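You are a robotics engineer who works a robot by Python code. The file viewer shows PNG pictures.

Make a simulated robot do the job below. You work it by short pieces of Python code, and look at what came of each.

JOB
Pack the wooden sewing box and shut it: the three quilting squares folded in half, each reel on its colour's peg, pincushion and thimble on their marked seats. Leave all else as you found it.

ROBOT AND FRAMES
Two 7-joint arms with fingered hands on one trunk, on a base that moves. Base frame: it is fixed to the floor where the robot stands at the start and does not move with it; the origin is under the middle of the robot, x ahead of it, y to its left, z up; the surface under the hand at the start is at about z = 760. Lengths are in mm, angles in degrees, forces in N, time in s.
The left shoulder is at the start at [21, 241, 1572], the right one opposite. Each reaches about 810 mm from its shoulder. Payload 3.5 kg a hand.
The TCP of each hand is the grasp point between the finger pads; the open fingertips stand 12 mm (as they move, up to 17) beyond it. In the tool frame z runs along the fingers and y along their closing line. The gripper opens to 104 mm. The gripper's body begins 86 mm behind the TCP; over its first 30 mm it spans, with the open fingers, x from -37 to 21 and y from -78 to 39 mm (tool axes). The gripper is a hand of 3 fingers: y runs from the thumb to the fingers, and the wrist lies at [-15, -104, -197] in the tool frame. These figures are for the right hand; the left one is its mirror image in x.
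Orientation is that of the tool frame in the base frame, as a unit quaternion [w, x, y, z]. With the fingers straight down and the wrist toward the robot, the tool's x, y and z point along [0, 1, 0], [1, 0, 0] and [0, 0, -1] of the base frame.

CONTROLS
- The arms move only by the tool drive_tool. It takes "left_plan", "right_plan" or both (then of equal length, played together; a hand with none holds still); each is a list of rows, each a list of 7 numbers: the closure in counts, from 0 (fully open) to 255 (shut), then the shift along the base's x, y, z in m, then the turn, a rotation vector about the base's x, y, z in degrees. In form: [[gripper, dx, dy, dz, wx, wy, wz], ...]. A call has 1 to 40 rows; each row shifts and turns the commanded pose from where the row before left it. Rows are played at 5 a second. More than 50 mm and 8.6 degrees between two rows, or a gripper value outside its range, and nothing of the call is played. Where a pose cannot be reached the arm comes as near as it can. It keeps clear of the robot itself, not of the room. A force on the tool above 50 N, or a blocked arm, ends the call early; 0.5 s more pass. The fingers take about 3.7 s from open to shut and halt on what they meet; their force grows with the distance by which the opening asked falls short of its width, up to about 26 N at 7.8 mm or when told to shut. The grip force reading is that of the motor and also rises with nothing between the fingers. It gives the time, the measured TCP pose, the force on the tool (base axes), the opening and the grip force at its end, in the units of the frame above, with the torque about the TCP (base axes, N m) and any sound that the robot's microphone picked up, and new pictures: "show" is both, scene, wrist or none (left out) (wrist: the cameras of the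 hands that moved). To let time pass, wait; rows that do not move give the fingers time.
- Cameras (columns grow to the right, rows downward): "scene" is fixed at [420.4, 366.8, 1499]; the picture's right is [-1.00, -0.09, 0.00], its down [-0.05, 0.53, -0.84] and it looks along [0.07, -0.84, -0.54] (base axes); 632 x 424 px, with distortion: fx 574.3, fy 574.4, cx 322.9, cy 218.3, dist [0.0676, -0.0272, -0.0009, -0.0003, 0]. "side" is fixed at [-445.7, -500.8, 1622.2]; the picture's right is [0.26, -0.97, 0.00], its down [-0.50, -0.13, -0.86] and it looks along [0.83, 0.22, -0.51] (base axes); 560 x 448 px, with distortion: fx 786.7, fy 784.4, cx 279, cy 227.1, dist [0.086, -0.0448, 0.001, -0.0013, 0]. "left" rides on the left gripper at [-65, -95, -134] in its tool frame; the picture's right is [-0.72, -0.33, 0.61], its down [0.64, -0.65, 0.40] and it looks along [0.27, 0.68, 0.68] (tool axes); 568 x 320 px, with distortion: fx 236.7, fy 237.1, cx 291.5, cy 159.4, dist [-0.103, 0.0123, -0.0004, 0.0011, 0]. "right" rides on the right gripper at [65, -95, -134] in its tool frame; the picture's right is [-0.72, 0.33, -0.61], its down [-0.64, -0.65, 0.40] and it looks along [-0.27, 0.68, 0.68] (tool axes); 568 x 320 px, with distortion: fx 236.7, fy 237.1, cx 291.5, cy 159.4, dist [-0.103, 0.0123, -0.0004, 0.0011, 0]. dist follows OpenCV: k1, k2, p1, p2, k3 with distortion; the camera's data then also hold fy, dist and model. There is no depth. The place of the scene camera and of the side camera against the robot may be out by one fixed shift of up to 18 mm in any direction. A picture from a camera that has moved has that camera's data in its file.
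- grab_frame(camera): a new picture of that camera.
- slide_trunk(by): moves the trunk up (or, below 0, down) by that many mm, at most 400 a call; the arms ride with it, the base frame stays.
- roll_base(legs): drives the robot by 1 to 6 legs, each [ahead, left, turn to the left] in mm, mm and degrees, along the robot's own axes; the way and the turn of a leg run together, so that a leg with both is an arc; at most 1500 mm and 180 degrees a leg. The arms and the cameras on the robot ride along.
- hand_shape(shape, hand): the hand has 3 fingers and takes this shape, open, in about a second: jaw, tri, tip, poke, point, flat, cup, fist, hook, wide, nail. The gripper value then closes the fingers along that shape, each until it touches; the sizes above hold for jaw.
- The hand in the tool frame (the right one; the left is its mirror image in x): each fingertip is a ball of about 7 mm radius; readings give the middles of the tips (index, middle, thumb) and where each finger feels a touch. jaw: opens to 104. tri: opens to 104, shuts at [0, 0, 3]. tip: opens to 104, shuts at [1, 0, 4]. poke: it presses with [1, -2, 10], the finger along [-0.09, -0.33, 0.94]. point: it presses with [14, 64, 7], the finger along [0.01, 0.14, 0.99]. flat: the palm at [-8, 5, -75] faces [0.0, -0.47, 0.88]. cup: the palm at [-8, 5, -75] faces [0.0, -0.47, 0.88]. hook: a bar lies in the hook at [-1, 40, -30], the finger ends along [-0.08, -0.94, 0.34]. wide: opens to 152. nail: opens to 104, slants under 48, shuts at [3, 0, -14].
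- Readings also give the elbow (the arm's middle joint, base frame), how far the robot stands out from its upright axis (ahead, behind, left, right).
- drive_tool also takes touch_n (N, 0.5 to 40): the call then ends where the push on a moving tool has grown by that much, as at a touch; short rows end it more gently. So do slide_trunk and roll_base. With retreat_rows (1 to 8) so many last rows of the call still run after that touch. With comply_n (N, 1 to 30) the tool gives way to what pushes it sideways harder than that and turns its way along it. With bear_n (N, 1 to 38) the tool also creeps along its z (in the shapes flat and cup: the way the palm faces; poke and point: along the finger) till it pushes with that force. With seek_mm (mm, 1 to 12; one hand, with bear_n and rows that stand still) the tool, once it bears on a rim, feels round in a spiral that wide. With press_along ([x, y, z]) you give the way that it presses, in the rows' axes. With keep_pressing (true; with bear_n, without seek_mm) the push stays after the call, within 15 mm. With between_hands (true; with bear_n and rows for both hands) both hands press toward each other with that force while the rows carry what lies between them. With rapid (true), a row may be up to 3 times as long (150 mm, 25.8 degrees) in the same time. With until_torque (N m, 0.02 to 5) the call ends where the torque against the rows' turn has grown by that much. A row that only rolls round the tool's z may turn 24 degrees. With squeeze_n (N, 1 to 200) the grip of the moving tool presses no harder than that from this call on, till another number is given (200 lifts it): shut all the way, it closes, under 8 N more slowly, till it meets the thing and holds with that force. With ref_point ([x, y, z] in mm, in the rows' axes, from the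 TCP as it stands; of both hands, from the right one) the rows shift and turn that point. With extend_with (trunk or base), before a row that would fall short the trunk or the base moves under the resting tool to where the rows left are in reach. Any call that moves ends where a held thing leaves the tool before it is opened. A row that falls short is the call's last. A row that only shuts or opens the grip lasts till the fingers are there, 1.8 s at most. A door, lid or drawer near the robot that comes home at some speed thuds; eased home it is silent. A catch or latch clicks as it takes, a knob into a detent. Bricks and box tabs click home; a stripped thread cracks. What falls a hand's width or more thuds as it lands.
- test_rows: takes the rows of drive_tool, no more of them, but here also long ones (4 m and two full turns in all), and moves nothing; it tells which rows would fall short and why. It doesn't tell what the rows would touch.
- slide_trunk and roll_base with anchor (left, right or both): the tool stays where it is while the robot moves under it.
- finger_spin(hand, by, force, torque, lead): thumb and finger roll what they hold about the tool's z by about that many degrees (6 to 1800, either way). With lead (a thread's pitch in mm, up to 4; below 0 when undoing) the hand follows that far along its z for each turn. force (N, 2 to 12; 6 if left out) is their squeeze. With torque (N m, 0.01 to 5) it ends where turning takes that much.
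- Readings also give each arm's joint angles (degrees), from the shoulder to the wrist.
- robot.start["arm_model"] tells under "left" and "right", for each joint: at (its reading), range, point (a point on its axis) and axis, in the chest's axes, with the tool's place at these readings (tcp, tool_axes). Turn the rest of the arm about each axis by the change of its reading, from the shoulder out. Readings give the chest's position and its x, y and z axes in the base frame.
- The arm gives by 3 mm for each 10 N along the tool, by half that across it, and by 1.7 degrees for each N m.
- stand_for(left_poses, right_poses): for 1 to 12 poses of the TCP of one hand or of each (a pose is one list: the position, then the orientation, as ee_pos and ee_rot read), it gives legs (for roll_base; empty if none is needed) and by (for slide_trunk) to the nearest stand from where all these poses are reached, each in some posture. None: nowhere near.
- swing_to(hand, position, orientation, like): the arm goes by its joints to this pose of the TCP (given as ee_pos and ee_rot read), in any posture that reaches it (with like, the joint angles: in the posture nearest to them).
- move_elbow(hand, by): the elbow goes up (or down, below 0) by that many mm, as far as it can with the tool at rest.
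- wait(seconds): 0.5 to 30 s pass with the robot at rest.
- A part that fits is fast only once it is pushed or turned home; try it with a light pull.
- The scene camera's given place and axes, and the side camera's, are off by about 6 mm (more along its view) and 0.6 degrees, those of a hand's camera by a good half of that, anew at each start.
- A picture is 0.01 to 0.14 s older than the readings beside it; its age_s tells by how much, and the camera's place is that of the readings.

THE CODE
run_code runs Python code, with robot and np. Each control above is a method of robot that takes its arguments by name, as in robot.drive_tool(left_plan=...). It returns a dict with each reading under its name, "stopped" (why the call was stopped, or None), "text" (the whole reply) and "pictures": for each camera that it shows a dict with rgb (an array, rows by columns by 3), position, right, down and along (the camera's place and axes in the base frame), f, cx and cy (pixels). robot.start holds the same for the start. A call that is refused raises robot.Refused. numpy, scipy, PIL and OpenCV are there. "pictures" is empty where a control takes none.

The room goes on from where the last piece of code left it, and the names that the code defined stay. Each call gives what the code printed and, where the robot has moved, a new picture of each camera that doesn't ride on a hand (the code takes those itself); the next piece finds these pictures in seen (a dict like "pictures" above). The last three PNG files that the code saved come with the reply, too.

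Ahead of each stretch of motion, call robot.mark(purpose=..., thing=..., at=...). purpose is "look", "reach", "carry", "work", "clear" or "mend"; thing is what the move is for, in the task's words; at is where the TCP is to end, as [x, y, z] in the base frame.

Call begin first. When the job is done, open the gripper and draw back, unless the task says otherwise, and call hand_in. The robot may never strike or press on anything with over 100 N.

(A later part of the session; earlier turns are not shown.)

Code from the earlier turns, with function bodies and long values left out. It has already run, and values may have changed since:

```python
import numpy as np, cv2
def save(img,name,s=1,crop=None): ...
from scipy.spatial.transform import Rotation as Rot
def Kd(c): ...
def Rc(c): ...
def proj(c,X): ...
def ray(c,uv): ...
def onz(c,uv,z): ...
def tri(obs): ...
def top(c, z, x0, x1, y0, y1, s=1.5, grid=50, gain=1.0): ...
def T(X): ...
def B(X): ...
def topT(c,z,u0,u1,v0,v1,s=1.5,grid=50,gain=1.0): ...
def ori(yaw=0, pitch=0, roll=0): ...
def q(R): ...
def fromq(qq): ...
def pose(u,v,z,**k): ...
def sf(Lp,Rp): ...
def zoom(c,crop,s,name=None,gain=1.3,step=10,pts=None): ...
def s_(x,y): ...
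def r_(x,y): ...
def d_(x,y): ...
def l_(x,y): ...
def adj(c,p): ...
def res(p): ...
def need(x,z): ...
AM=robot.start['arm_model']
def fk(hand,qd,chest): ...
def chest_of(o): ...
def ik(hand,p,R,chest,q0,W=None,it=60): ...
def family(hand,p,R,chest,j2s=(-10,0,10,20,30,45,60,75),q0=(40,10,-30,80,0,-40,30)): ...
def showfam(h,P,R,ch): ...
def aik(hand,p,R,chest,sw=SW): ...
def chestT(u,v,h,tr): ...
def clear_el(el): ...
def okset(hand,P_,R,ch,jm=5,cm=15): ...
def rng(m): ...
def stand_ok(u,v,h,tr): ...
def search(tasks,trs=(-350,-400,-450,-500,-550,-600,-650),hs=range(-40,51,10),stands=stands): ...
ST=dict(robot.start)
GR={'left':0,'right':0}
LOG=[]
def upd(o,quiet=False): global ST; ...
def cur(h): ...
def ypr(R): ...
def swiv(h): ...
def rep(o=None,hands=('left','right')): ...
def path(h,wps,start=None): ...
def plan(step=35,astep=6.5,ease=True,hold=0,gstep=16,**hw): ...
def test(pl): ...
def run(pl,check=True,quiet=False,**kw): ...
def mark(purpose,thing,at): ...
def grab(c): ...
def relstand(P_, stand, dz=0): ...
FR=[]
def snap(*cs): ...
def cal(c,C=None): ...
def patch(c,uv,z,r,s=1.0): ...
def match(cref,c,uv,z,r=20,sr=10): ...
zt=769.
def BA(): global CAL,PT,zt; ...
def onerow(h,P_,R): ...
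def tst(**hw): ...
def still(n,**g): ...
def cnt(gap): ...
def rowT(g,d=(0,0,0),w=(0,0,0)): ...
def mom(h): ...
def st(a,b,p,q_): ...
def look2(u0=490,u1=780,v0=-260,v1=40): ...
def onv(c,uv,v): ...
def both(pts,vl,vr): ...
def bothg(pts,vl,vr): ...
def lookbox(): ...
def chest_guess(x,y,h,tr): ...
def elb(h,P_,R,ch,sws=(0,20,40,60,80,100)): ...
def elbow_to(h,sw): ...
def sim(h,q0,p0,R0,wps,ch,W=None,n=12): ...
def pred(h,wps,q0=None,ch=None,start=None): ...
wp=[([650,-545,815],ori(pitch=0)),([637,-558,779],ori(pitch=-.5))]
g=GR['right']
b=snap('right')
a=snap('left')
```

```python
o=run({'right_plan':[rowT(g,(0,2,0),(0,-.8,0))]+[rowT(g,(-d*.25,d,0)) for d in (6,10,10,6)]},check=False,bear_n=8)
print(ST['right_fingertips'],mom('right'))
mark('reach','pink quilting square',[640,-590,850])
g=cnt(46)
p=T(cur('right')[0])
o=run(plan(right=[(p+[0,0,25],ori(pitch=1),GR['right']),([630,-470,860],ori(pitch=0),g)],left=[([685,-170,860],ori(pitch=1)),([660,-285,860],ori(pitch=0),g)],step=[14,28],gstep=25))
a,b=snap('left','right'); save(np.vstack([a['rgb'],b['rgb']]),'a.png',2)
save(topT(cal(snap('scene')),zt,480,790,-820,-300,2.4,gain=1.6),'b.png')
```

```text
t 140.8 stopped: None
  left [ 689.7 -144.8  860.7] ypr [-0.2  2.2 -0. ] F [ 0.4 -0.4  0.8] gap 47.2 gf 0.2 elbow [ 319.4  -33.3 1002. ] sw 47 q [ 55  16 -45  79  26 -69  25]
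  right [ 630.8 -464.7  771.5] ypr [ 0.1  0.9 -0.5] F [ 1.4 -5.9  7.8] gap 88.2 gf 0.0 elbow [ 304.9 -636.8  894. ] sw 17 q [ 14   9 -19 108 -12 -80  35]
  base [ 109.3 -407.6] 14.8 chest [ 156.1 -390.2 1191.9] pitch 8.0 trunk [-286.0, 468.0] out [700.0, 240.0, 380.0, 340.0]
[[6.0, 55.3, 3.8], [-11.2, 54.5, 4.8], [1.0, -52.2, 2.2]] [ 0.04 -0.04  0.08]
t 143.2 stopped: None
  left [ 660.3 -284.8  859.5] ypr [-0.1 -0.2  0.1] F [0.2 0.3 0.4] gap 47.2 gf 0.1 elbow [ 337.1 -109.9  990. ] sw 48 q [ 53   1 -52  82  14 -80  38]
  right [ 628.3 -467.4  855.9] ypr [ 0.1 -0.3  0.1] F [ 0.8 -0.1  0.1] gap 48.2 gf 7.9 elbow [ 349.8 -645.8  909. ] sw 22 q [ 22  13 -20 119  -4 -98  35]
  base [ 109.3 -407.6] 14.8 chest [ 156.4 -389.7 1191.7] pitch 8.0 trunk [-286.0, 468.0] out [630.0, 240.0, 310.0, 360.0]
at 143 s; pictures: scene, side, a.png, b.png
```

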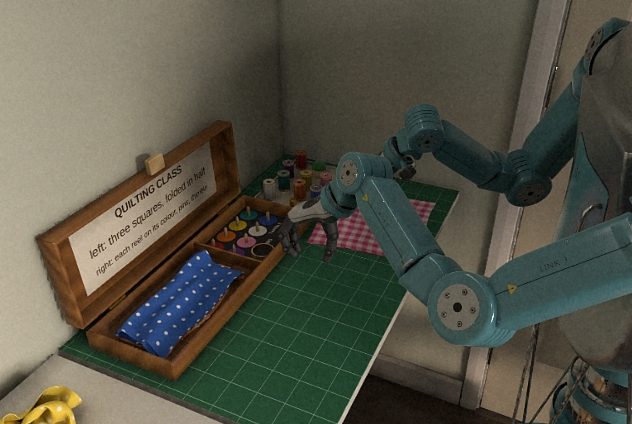

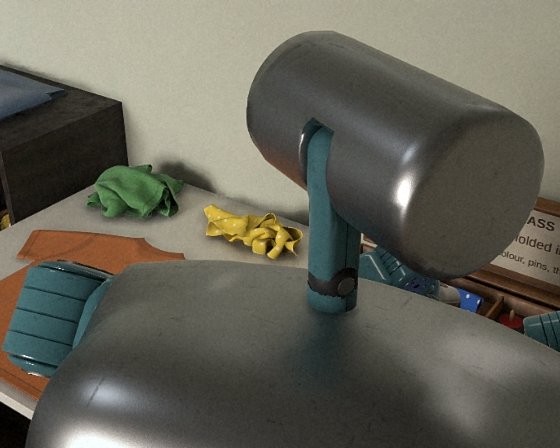

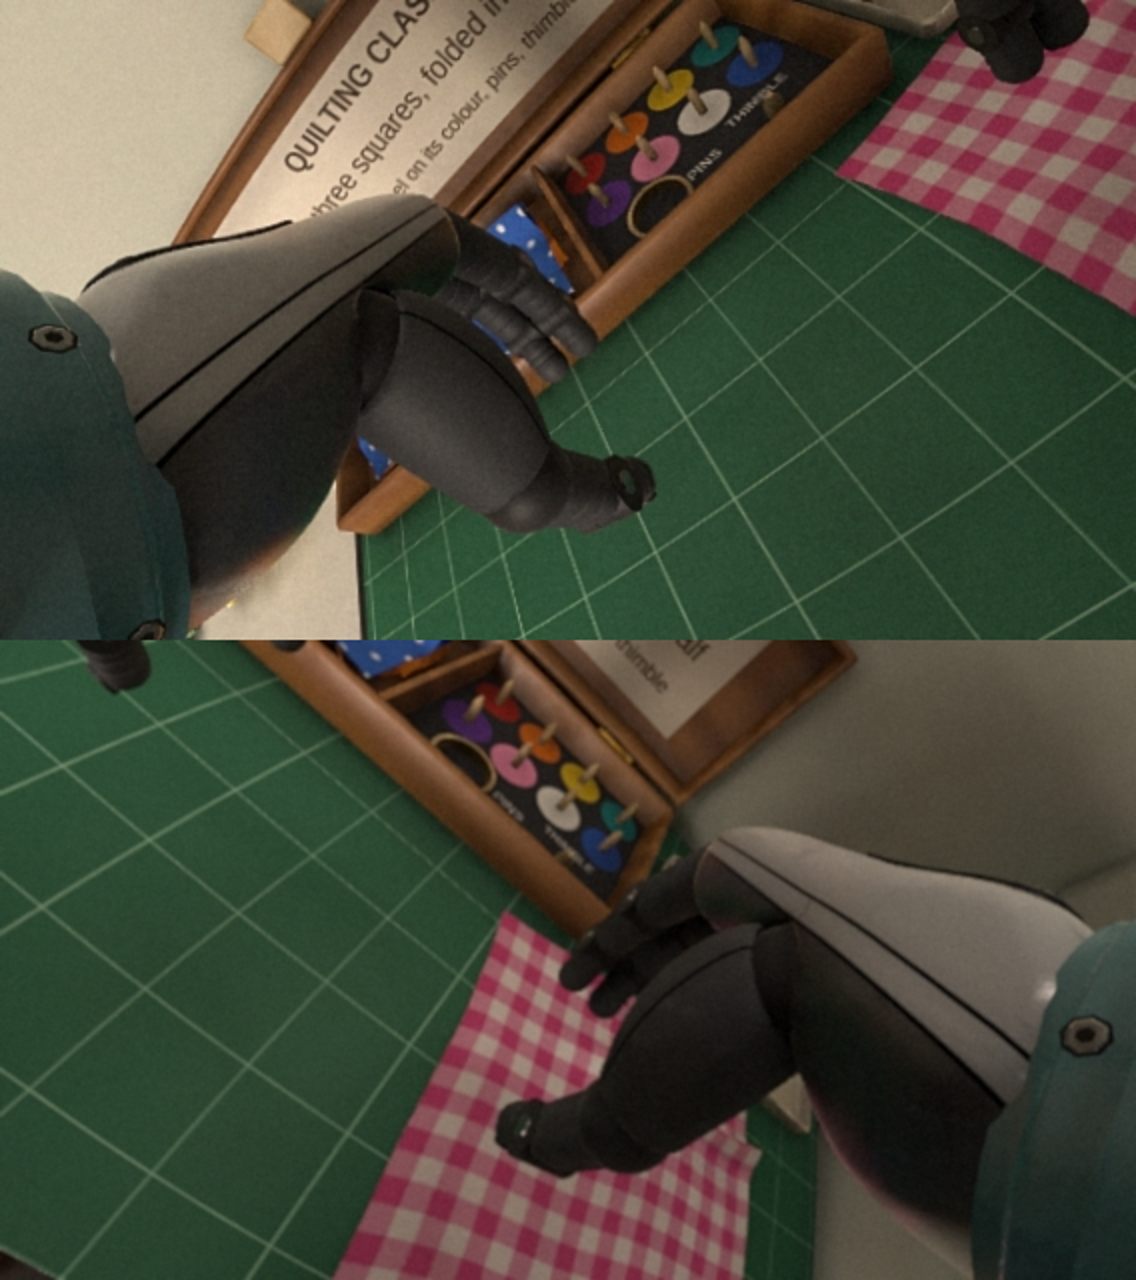

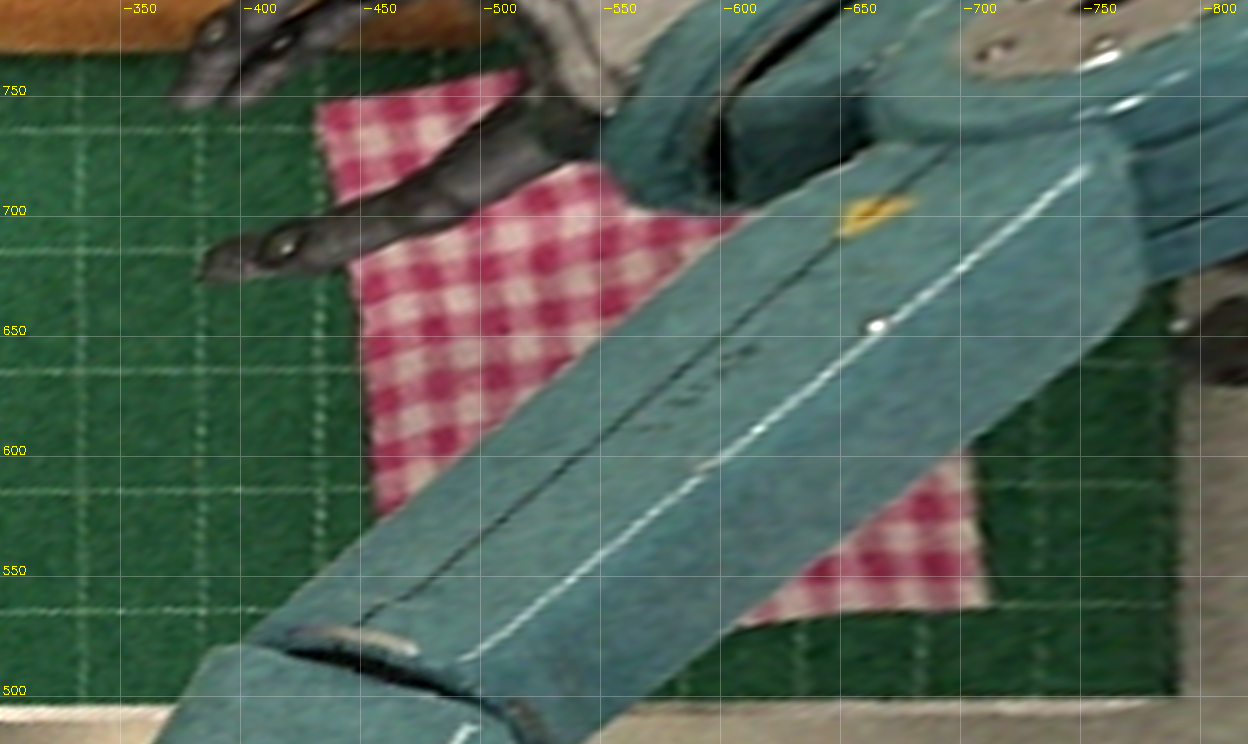

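```python
save(np.hstack([topT(cal(b),zt,490,790,-730,-420,2.4,gain=1.5),topT(cal(FR[-1]),zt,490,790,-730,-420,2.4,gain=1.6)]),'a.png')
def sim_anchor(h,q0,chs):
    qd=np.array(q0,float); p,R=cur(h); E=[]
    for ch in chs:
        qd,e,pts=ik(h,p,R,ch,qd,it=10); E.append(T(pts[3]))
    return qd,np.array(E)
for hd in (0,-5):
    chs=[chestT(109.3,-407.6,x,-380) for x in np.linspace(14.8,hd,8)]
    for h,P_ in (('left',[632,-490]),('right',[657,-662])):
        qd,E=sim_anchor(h,ST[h+'_joint angles'],chs); print(hd,'anchored',h,qd.round(),E[-1])
        pred(h,[([*P_,830],ori(yaw=5)),([*P_,775],ori(yaw=5))],q0=qd,ch=chs[-1])
        p,R=cur(h); Rz=Rot.from_euler('z',hd-14.8,degrees=True); b0=B([109.3,-407.6,0])
        print('   riding'); pred(h,[([*P_,830],ori(yaw=5)),([*P_,775],ori(yaw=5))],ch=chs[-1],start=(b0+Rz.apply(p-b0),Rz*R))
```

```text
0 anchored left [ 45.  19. -43. 101.  14. -87.  44.] [370.  -81.  968.8]
left elbow end [ 370. -252.  972.] min v -251.9 min z 963.5 q end [ 46. -13. -59.  65.  -7. -79.  65.] joint margin [111.  10.  88.  44. 152.  25. 107.] err 0.0
   riding
left elbow end [ 370. -252.  972.] min v -251.9 min z 972.5 q end [ 46. -13. -59.  65.  -7. -79.  65.] joint margin [112.  10.  88.  63. 152.  27. 107.] err 0.0
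0 anchored right [ 33.   1. -33. 103.  -5. -93.  32.] [ 327.7 -634.5  925.8]
right elbow end [ 286. -751.  927.] min v -758.4 min z 923.1 q end [ 24.  22. -15.  95.  19. -68.  12.] joint margin [ 90.  26. 116.  38. 143.  23. 141.] err 0.0
   riding
right elbow end [ 286. -749.  927.] min v -756.7 min z 911.1 q end [ 24.  22. -15.  95.  19. -68.  11.] joint margin [ 89.  37. 127.  26. 143.  19. 138.] err 0.0
-5 anchored left [ 41.  25. -40. 107.  14. -89.  47.] [380.6 -72.2 966.3]
left elbow end [ 383. -244.  960.] min v -244.1 min z 957.2 q end [ 44.  -7. -57.  72.  -7. -83.  67.] joint margin [107.  16.  90.  38. 152.  22. 105.] err 0.0
   riding
left elbow end [ 383. -244.  960.] min v -244.2 min z 959.9 q end [ 44.  -7. -57.  72.  -7. -83.  67.] joint margin [110.  16.  90.  62. 152.  23. 105.] err 0.0
-5 anchored right [ 35.  -3. -36.  98.  -5. -90.  31.] [ 319.8 -630.6  933.9]
right elbow end [ 284. -744.  931.] min v -751.4 min z 929.7 q end [ 30.  18. -20.  89.  18. -67.  10.] joint margin [ 96.  22. 112.  43. 144.  25. 142.] err 0.0
   riding
right elbow end [ 283. -742.  930.] min v -749.4 min z 911.4 q end [ 30.  18. -20.  89.  18. -68.  10.] joint margin [ 89.  36. 127.  27. 144.  19. 138.] err 0.0
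at 143 s; pictures: a.png
```

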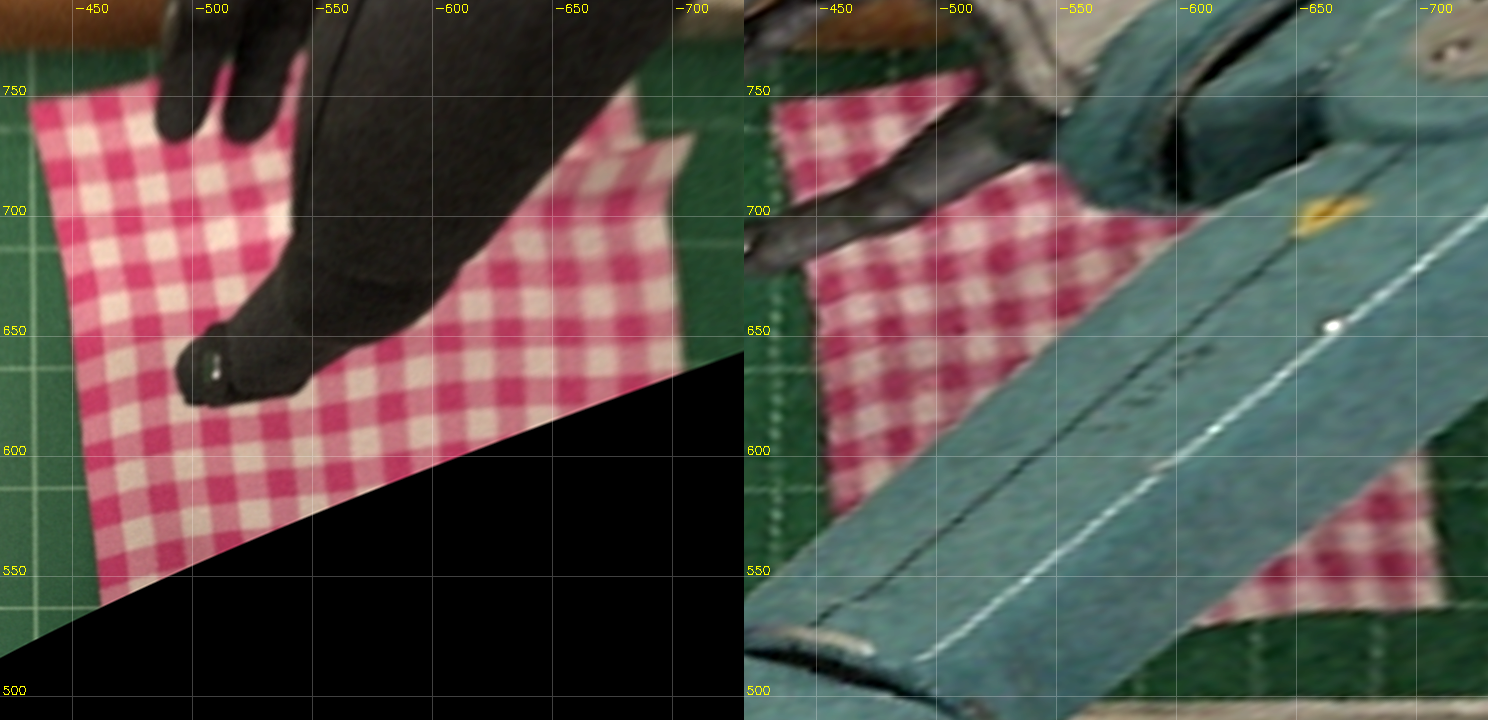

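```python
mark('reach','pink quilting square',[645,-575,775])
o=upd(robot.roll_base(legs=[[0.,0.,-15.]]))
P_=[657,-660,820]; R_=ori(yaw=7)
elb('right',P_,R_,chest_of(ST),(-10,-5,0,5,10))
ok=aik('right',B(P_),R_,chest_of(ST),np.radians([0.])); print(ok[0].round())
```

```text
t 144.6 stopped: None
  left [ 672.4 -429.1  859.6] ypr [-14.8  -0.2   0.2] F [-0.1  0.2  0.4] gap 47.2 gf 0.0 elbow [ 404.8 -177.6  990. ] sw 48 q [ 54   1 -52  82  14 -80  38]
  right [ 594.6 -598.3  855.6] ypr [-14.7  -0.4   0.3] F [ 0.5 -0.4  0.1] gap 47.2 gf 0.2 elbow [ 279.1 -699.6  909. ] sw 22 q [ 22  13 -20 119  -4 -98  35]
  base [ 110. -402.] 0.2 chest [ 158.2 -402.4 1191.7] pitch 8.0 trunk [-286.0, 468.0] out [630.0, 240.0, 310.0, 360.0]
right [657, -660, 820] -10:[ 302 -632  912] m20 -5:[ 299 -650  911] m23 0:[ 297 -668  911] m27 5:[ 296 -685  912] m31 10:[ 295 -703  915] m34
[[ 26.   4.   5. 100.  10. -82. -10.]]
at 145 s; pictures: scene, side
```

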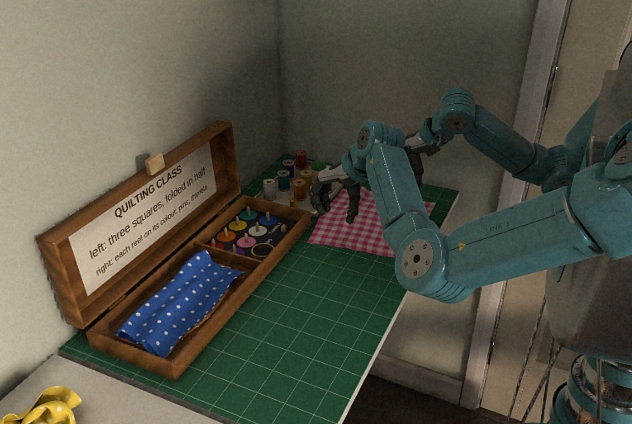

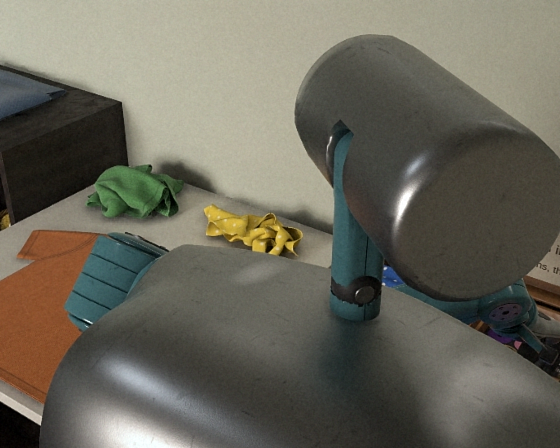

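```python
P_=[657,-660,828]
ok=aik('right',B(P_),R_,chest_of(ST),np.radians([0.]))
o=upd(robot.swing_to(hand='right',position=[float(x) for x in B(P_)],orientation=q(R_),like=[float(x) for x in ok[0][0]]))
wl=[([640,-478,815],ori(yaw=3)),([630,-488.5,779],ori(yaw=8,pitch=-.5))]; wr=[([659,-660,800],ori(yaw=7.5)),([660,-660,779],ori(yaw=8,pitch=-.5))]
pred('right',wr); pred('left',wl)
b=snap('right'); save(b['rgb'],'a.png',2); save(topT(cal(b),zt,490,790,-730,-420,2.4,gain=1.5),'b.png')
```

```text
t 146.0 stopped: None
  left [ 672.3 -429.2  859.5] ypr [-14.8  -0.2   0.1] F [-0.3  0.6  0.7] gap 47.2 gf 0.0 elbow [ 404.8 -177.6  990. ] sw 48 q [ 53   1 -52  81  14 -80  38]
  right [ 657.  -659.7  828.2] ypr [ 7.  -0.1  0.2] F [-0.2 -0.7  0.5] gap 47.2 gf 0.1 elbow [ 298.  -707.6  918. ] sw 11 q [ 26  13  -3 101  16 -81  -1]
  base [ 110. -402.] 0.2 chest [ 158.1 -402.6 1191.9] pitch 8.0 trunk [-286.0, 468.0] out [630.0, 240.0, 310.0, 360.0]
right elbow end [ 288. -705.  913.] min v -707.5 min z 913.4 q end [ 24.  12.  -3.  94.  16. -72.  -3.] joint margin [ 90.  35. 144.  43. 148.  34. 169.] err 0.0
left elbow end [ 368. -257.  974.] min v -257.0 min z 974.1 q end [ 47. -14. -58.  64.  -8. -81.  67.] joint margin [113.   9.  89.  62. 152.  31. 105.] err 0.0
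at 146 s; pictures: scene, side, a.png, b.png
```

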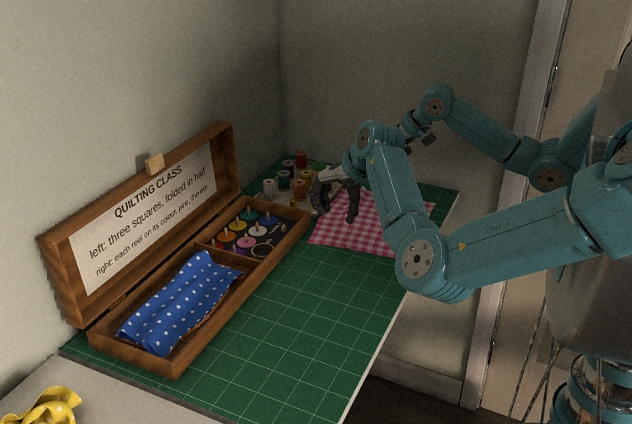

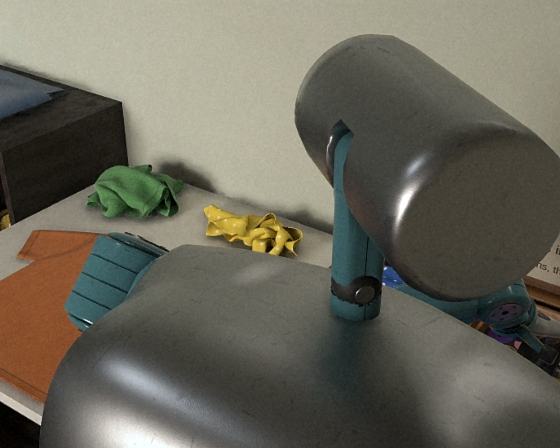

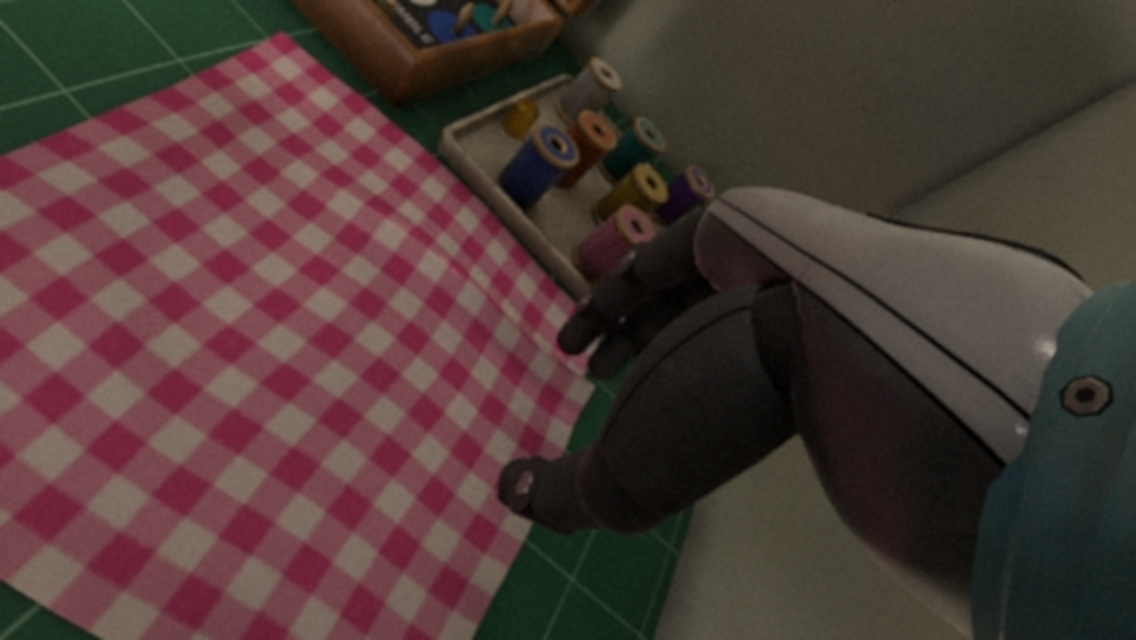

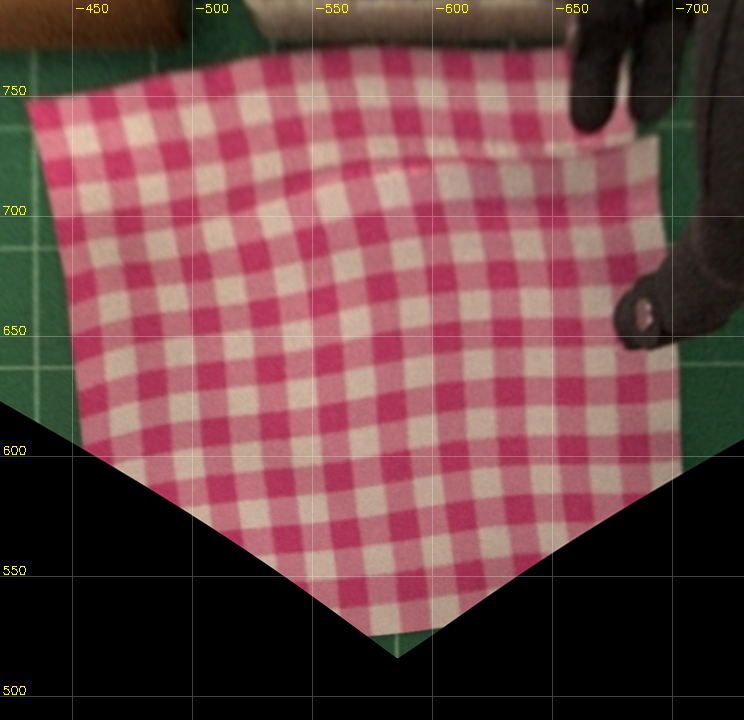

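```python
import inspect
print(ST.keys())
p=robot.grab_frame(camera='scene')
print(p.keys() if isinstance(p,dict) else type(p))
```

```text
dict_keys(['stopped', 'text', 't', 'left_ee_pos', 'left_ee_rot', 'left_wrist_force', 'left_moment', 'left_finger_gap', 'left_grip_force', 'left_shape', 'left_fingertips', 'left_joint angles', 'left_elbow', 'right_ee_pos', 'right_ee_rot', 'right_wrist_force', 'right_moment', 'right_finger_gap', 'right_grip_force', 'right_shape', 'right_fingertips', 'right_joint angles', 'right_elbow', 'trunk travel left (down, up)', 'robot x, y, heading', 'stands out', 'chest position', 'chest axes', 'pictures', 'arm_model', "left joints allow a turn about the tool's z of", "right joints allow a turn about the tool's z of", 'left_mean force', 'right_mean force', 'stopped in row 2 (left hand)', 'stopped in row 5 (right hand)', 'stopped in row 4 (left hand)', 'stopped in row 1 (left hand)'])
dict_keys(['stopped', 'text', 'taken', 'pictures'])
at 146 s; pictures: none, as the robot has not moved
```

```python
sc,sd,L,Rr=snap('scene','side','left','right')
ims=[]
for p in (sc,L,Rr):
    im=topT(cal(p),764,480,820,-800,-380,1.5,gain=1.2)
    ims.append(im)
print([i.shape for i in ims])
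save(np.hstack(ims),'a.png',1)
save(np.vstack([L['rgb'],Rr['rgb']]),'b.png',2)
save(sc['rgb'],'c.png',2)
```

```text
[(510, 630, 3), (510, 630, 3), (510, 630, 3)]
at 146 s; pictures: a.png, b.png, c.png
```

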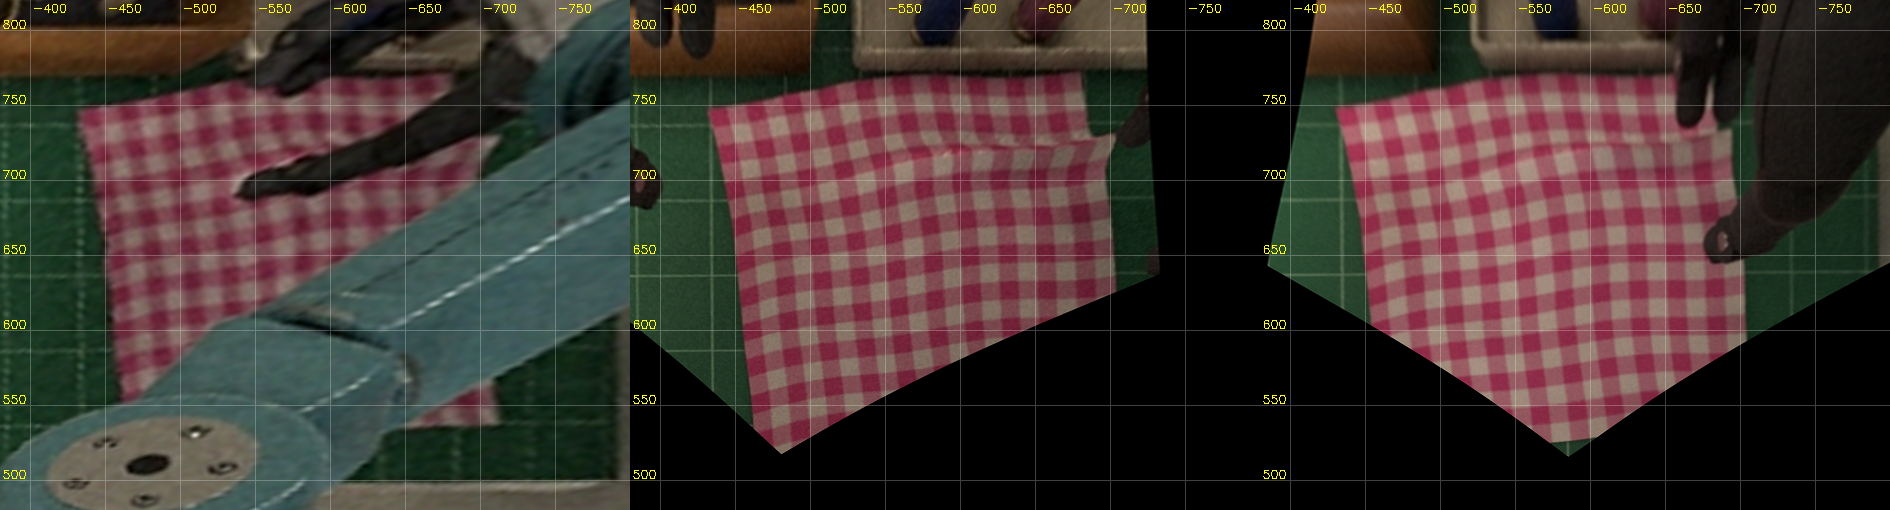

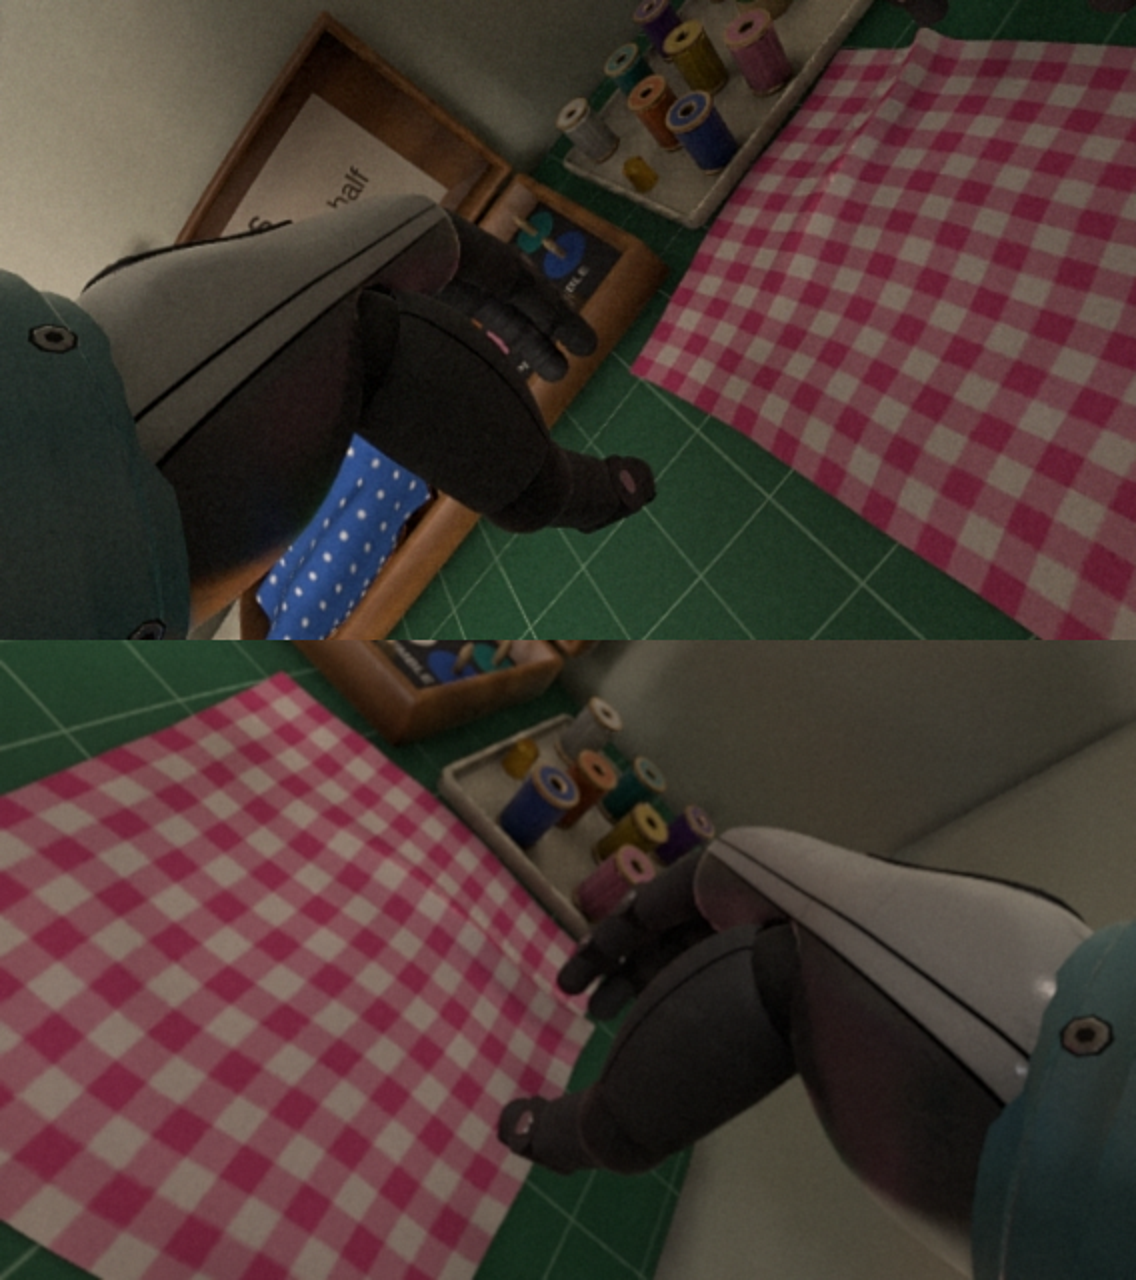

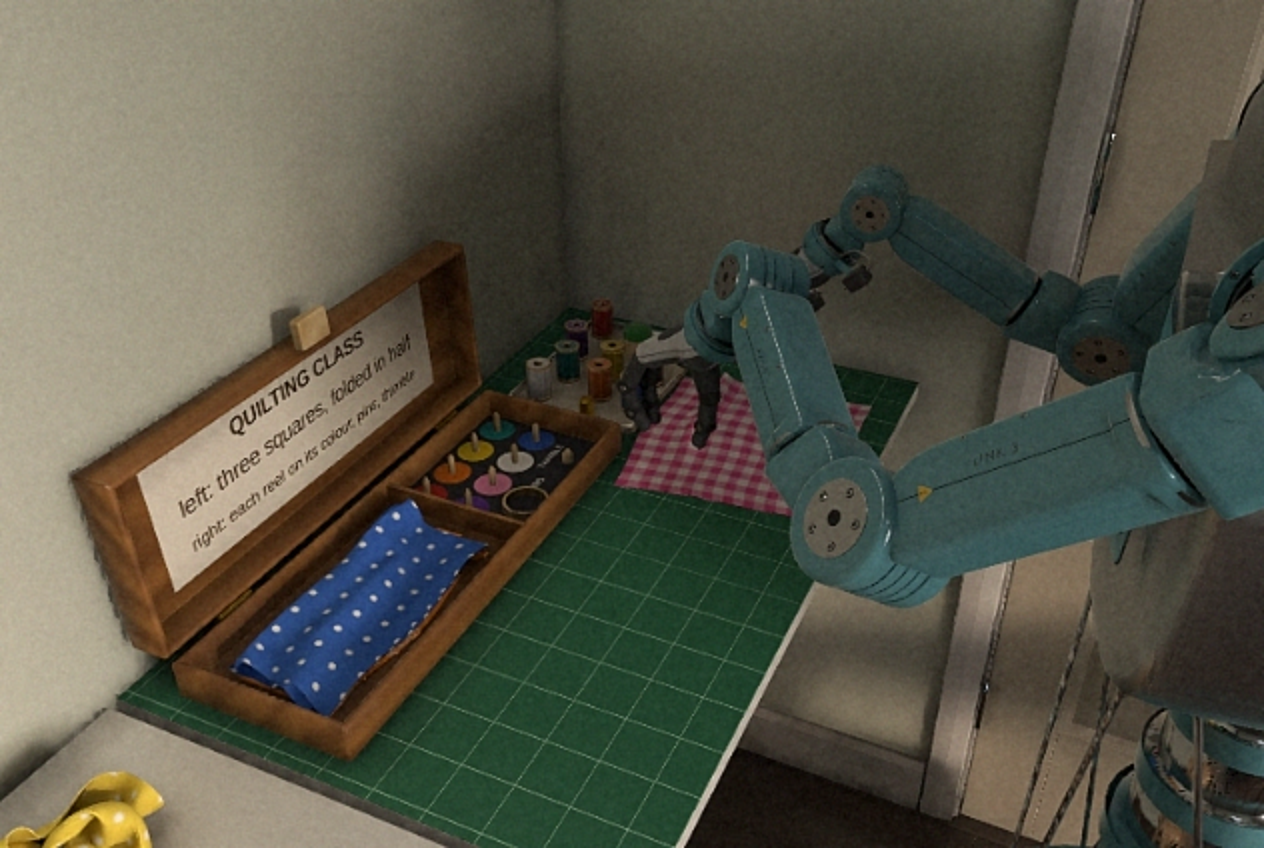

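```python
mark('reach','pink quilting square',[630,-488.5,772])
wl=[([640,-478,815],ori(yaw=3)),([630,-488.5,779],ori(yaw=8,pitch=-.5))]
wr=[([659,-660,800],ori(yaw=7.5)),([659,-660,779],ori(yaw=8,pitch=-.5))]
o=run(plan(left=wl,right=wr,step=[24,12]))
mark('work','pink quilting square',[630,-488.5,772])
g=GR['left']
rows=[rowT(g,(0,0,-4))]+[rowT(g)]*3
o=run(dict(left_plan=rows,right_plan=rows),bear_n=12)
print(o['text'])
for h in ('left','right'): print(h,mom(h))
```

```text
t 148.2 stopped: None
  left [ 629.7 -488.8  779.4] ypr [ 7.7 -0.3  0.1] F [-0.   0.6  0.5] gap 47.2 gf 0.1 elbow [ 408.2 -236.  1008. ] sw 70 q [ 59  -9 -78  64  12 -81  81]
  right [ 658.9 -660.2  779. ] ypr [ 8.  -0.3 -0.2] F [ 0.4 -0.7  0.7] gap 47.2 gf 0.0 elbow [ 286.5 -705.4  912. ] sw 12 q [ 24  12  -4  94  15 -72  -3]
  base [ 109.9 -402. ] 0.2 chest [ 158.1 -402.6 1191.6] pitch 8.0 trunk [-286.0, 468.0] out [620.0, 240.0, 300.0, 360.0]
t 149.5 stopped: None
  left [ 630.5 -488.6  772.3] ypr [ 8. -0.  0.] F [ 0.3  3.2 14.8] gap 46.8 gf 0.0 elbow [ 406.1 -238.9 1006. ] sw 71 q [ 58 -10 -78  62  11 -79  81]
  right [ 659.8 -660.   772.3] ypr [ 8.   0.  -0.3] F [ 0.  -0.6 13.9] gap 46.8 gf 0.0 elbow [ 286.2 -704.5  912. ] sw 12 q [ 23  12  -4  93  15 -70  -3]
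  base [ 110. -402.] 0.2 chest [ 156.3 -401.7 1191.9] pitch 7.9 trunk [-286.0, 468.0] out [620.0, 240.0, 300.0, 360.0]
t: 149.5
left_ee_pos: [421.8, -677.0, 772.3]
left_ee_rot: [0.0, 0.779, 0.627, 0.0]
left_wrist_force: [1.4, 2.9, 14.8]
left_mean force: [1.28, 2.43, 11.96]
left_moment: [0.07, 0.14, 0.07]
left_finger_gap: 46.8
left_grip_force: 0.0
left_shape: jaw
left_fingertips: [[-6.5, 31.1, 4.0], [10.5, 31.0, 4.3], [0.5, -31.3, 2.8]]
left_joint angles: [58.2, -9.6, -78.2, 62.0, 10.6, -79.0, 81.3]
left_elbow: [298.0, -365.0, 1006.0]
right_ee_pos: [389.8, -847.9, 772.3]
right_ee_rot: [0.002, 0.779, 0.627, -0.002]
right_wrist_force: [-0.2, -0.6, 13.9]
right_mean force: [-0.58, -0.61, 11.34]
right_moment: [0.11, 0.24, 0.03]
right_finger_gap: 46.8
right_grip_force: 0.0
right_shape: jaw
right_fingertips: [[6.8, 30.0, 4.0], [-10.7, 30.8, 4.0], [-0.1, -31.5, 3.2]]
right_joint angles: [23.4, 12.1, -3.6, 92.8, 15.2, -70.4, -3.4]
right_elbow: [24.0, -760.0, 912.0]
left joints allow a turn about the tool's z of: [100.0, -20.0]
right joints allow a turn about the tool's z of: [40.0, -90.0]
trunk travel left (down, up): [-286.0, 468.0]
robot x, y, heading: [-36.3, -415.2, -20.1]
stands out: [620.0, 240.0, 300.0, 360.0]
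chest position: [7.2, -431.0, 1191.9]
chest axes: [[0.9306, -0.3394, -0.1372], [0.3425, 0.9395, -0.0008], [0.1292, -0.0462, 0.9905]]
left [0.02 0.16 0.07]
right [0.02 0.26 0.03]
at 150 s; pictures: scene, side
```

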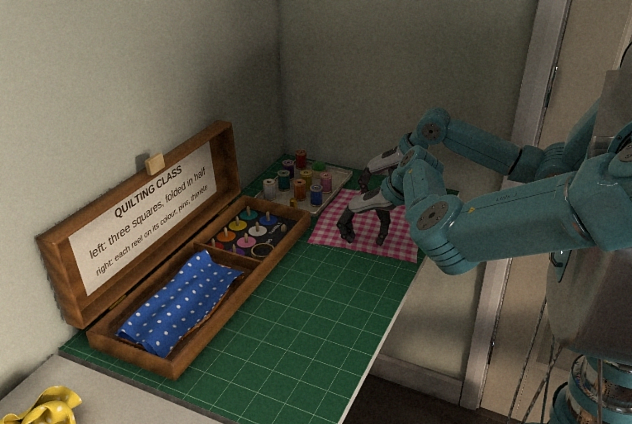

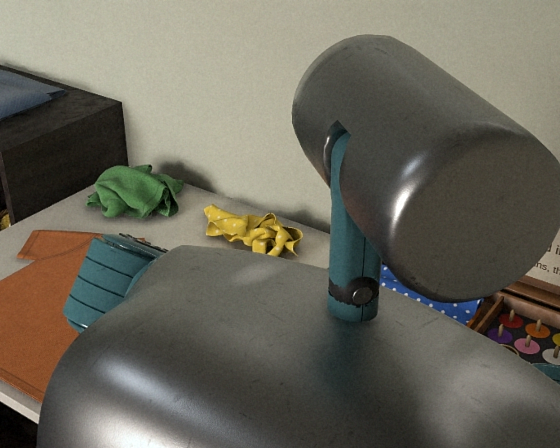

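```python
for i,s in enumerate(LOG):
    try:
        pl=T(s['left_ee_pos']); pr=T(s['right_ee_pos'])
        if min(pl[2],pr[2])<778:
            print(i,s['t'],'L',pl.round(1),T(s['left_wrist_force']).round(1),T(s['left_moment']).round(2),s['left_finger_gap'],'| R',pr.round(1),T(s['right_wrist_force']).round(1),T(s['right_moment']).round(2),s['right_finger_gap'])
    except Exception as e: print(i,e)
```

```text
4 15.5 L [633.5 -27.1 772.2] [ 0.2 -0.   5.6] [0.1 0.2 0. ] 41.9 | R [ 630.2 -201.1  772.5] [ 0.5 -1.   6.1] [0.  0.1 0. ] 42.7
5 16.6 L [632.3 -27.1 771.5] [-3.5 -0.1  6.3] [0. 0. 0.] 21.4 | R [ 629.8 -201.2  771. ] [ 1.3 -0.7  2.5] [0.1 0.1 0. ] 16.7
6 18.8 L [635.7 -29.9 774.2] [-0.2 -0.2  0.4] [ 0.  0. -0.] 42.5 | R [ 630.4 -200.7  772.7] [ 0.6 -0.5  1.6] [0.1 0.1 0. ] 32.9
7 20.2 L [636.9 -30.3 773.1] [-0.9 -1.   7.2] [ 0.1 -0.2  0. ] 40.9 | R [ 630.  -201.   772.8] [ 0.1 -0.3  2.4] [0.1 0.1 0. ] 25.4
8 23.8 L [637.  -29.4 771.7] [0.4 2.  6.2] [-0.  -0.1  0. ] 0.0 | R [ 630.3 -200.9  772.7] [ 0.5 -1.   2.2] [0.1 0.1 0. ] 26.6
9 27.8 L [628.3 -29.8 774.7] [0.4 0.  0.6] [ 0.   0.1 -0. ] 59.2 | R [ 638.1 -201.3  778.2] [-0.1 -0.4  0.4] [0. 0. 0.] 47.2
10 29.0 L [630.5 -29.  772.8] [-1.   1.5  4.8] [ 0.  -0.1  0. ] 59.9 | R [ 638.2 -200.5  772.6] [ 0.3 -0.5  6.6] [-0.1 -0.1 -0. ] 47.9
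11 31.5 L [632.2 -29.6 771.6] [ 3.2 -0.1  4.5] [ 0.  -0.1  0. ] 28.3 | R [ 638.6 -200.6  772.8] [ 1.9 -0.8  4.9] [-0. -0.  0.] 31.5
12 34.7 L [630.9 -29.8 771.1] [1.9 0.1 2.6] [ 0.  0. -0.] 13.1 | R [ 638.3 -200.8  774.3] [ 0.9 -0.1  1.4] [0.  0.1 0. ] 0.4
14 38.0 L [637.9 -29.4 776.1] [ 0.1 -0.2  0.4] [0. 0. 0.] 41.0 | R [ 646.9 -201.3  775.7] [0.1 0.  0.4] [0. 0. 0.] 42.3
15 39.1 L [638.4 -29.6 773.3] [ 0.3 -0.1  5. ] [ 0.1 -0.   0.1] 42.7 | R [ 647.3 -201.1  773.6] [-0.3 -1.2  5.5] [ 0.  -0.1 -0. ] 43.4
16 40.8 L [622.  -29.3 773.3] [ 1.7 -0.1  3.7] [ 0. -0.  0.] 43.0 | R [ 622.4 -201.1  773.8] [2.  0.3 3.3] [ 0. -0.  0.] 44.3
17 41.8 L [633.7 -29.2 773.3] [-0.5  0.   0.6] [-0. -0.  0.] 43.4 | R [ 640.7 -201.3  774.7] [ 0.1 -0.2  0.3] [0. 0. 0.] 43.6
18 43.0 L [634.  -29.2 772.3] [-1.5  0.1  7. ] [0.  0.1 0. ] 43.7 | R [ 640.3 -201.3  772.6] [ 0.  -2.1  8.3] [0.1 0.2 0.1] 41.9
19 46.1 L [633.5 -28.7 772.6] [-2.2  0.8  7.1] [-0.   0.1  0. ] 1.3 | R [ 639.9 -200.1  773.5] [0.4 0.  6.7] [0.1 0.1 0.1] 4.3
39 94.3 L [ 639.7 -300.1  772.5] [-0.3  0.9  4.1] [-0. -0.  0.] 44.3 | R [ 636.1 -474.3  772.3] [-0.5 -0.6  6.6] [0.  0.1 0. ] 45.2
40 97.0 L [ 641.3 -300.4  772.1] [0.  0.  2.7] [-0. -0.  0.] 4.0 | R [ 636.7 -474.2  773. ] [ 1.  -0.1  1.3] [0. 0. 0.] 11.3
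41 99.7 L [ 632.8 -300.2  775.1] [ 0.  -0.1  1.1] [0.  0.1 0. ] 47.0 | R [ 629.3 -473.8  775.2] [-0.  -0.2  0.9] [0.  0.1 0. ] 47.5
42 101.1 L [ 634.1 -301.   772.3] [-0.   1.8 14.1] [0.1 0.4 0. ] 47.7 | R [ 629.8 -473.6  772.5] [ 0.1 -0.3 12.7] [-0.   0.5 -0. ] 47.3
43 102.2 L [ 633.9 -300.8  771.9] [-1.1  0.2 10.6] [ 0.2 -0.1  0.1] 47.5 | R [ 629.6 -473.9  772.4] [ 0.  -1.2 12.8] [-0.   0.2 -0. ] 47.5
44 104.4 L [ 634.5 -301.6  770.4] [ 3.6 -0.7  7.5] [ 0. -0.  0.] 14.0 | R [ 630.7 -474.   771.3] [ 1.9 -0.3 10.1] [ 0.   0.1 -0. ] 12.6
57 137.8 L [ 689.4 -144.5  860.5] [ 0.2 -0.   0.8] [ 0.   0.1 -0. ] 47.2 | R [ 637.3 -558.7  771.3] [-1.4 -0.5 10.2] [ 0.  -0.3 -0. ] 94.0
58 139.3 L [ 689.5 -145.1  860.9] [ 0.7 -0.1  0.6] [ 0.   0.1 -0. ] 47.2 | R [ 638.9 -500.4  771. ] [ 0.3 -7.1  9. ] [-0.  -0.3 -0.2] 92.7
59 140.8 L [ 689.7 -144.8  860.7] [ 0.4 -0.4  0.8] [0.1 0.1 0. ] 47.2 | R [ 630.8 -464.7  771.5] [ 1.4 -5.9  7.8] [ 0.  -0.   0.1] 88.2
64 149.5 L [ 630.5 -488.6  772.3] [ 0.3  3.2 14.8] [0.  0.2 0.1] 46.8 | R [ 659.8 -660.   772.3] [ 0.  -0.6 13.9] [0.  0.3 0. ] 46.8
at 150 s; pictures: none, as the robot has not moved
```

```python
g=GR['left']
pl=dict(left_plan=[rowT(g,w=(0,.2,0)),rowT(255),rowT(255)],right_plan=[rowT(g,w=(0,.35,0)),rowT(255),rowT(255)])
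o=run(pl,check=False)
L,Rr=snap('left','right')
save(np.vstack([L['rgb'],Rr['rgb']]),'b.png',2)
for h in ('left','right'): print(h,mom(h),ST[h+'_fingertips'])
print([k for k in o if 'touch' in k]); print(o['text'][-600:])
```

```text
t 152.0 stopped: stopped in row 2 (left hand): the held thing left the tool; the commanded pose is now the measured one
  left [ 631.  -490.7  772.6] ypr [ 8.  -0.2 -0.1] F [-0.4  0.8  3.6] gap 8.8 gf 0.0 elbow [ 408.3 -239.2 1010. ] sw 72 q [ 59 -10 -80  62  12 -79  82]
  right [ 661.4 -659.1  771.5] ypr [8.  0.2 0.1] F [-0.2  0.2  4.2] gap 9.4 gf 26.0 elbow [ 285.8 -703.5  912. ] sw 11 q [ 24  12  -4  92  16 -70  -4]
  base [ 109.9 -402. ] 0.2 chest [ 157.3 -402.2 1192.1] pitch 7.9 trunk [-286.0, 468.0] out [600.0, 240.0, 300.0, 360.0]
left [-0.07  0.17 -0.05] [[-6.1, 22.9, 3.4], [10.8, 12.6, 3.9], [-0.2, -5.9, 3.3]]
right [ 0.16 -0.01  0.06] [[9.4, 5.4, 1.6], [-11.7, 7.5, 1.3], [1.9, -8.1, -0.1]]
[]
1, -0.1]]
right_joint angles: [23.5, 12.0, -3.5, 92.5, 15.5, -70.1, -3.5]
right_elbow: [24.0, -759.0, 912.0]
left joints allow a turn about the tool's z of: [100.0, -20.0]
right joints allow a turn about the tool's z of: [40.0, -90.0]
trunk travel left (down, up): [-286.0, 468.0]
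robot x, y, heading: [-36.4, -415.2, -20.1]
stands out: [600.0, 240.0, 300.0, 360.0]
chest position: [8.0, -431.8, 1192.1]
chest axes: [[0.9304, -0.3395, -0.1381], [0.3427, 0.9394, -0.0004], [0.1298, -0.047, 0.9904]]
stopped in row 2 (left hand): the held thing left the tool; the commanded pose is now the measured one
at 153 s; pictures: scene, side, b.png
```

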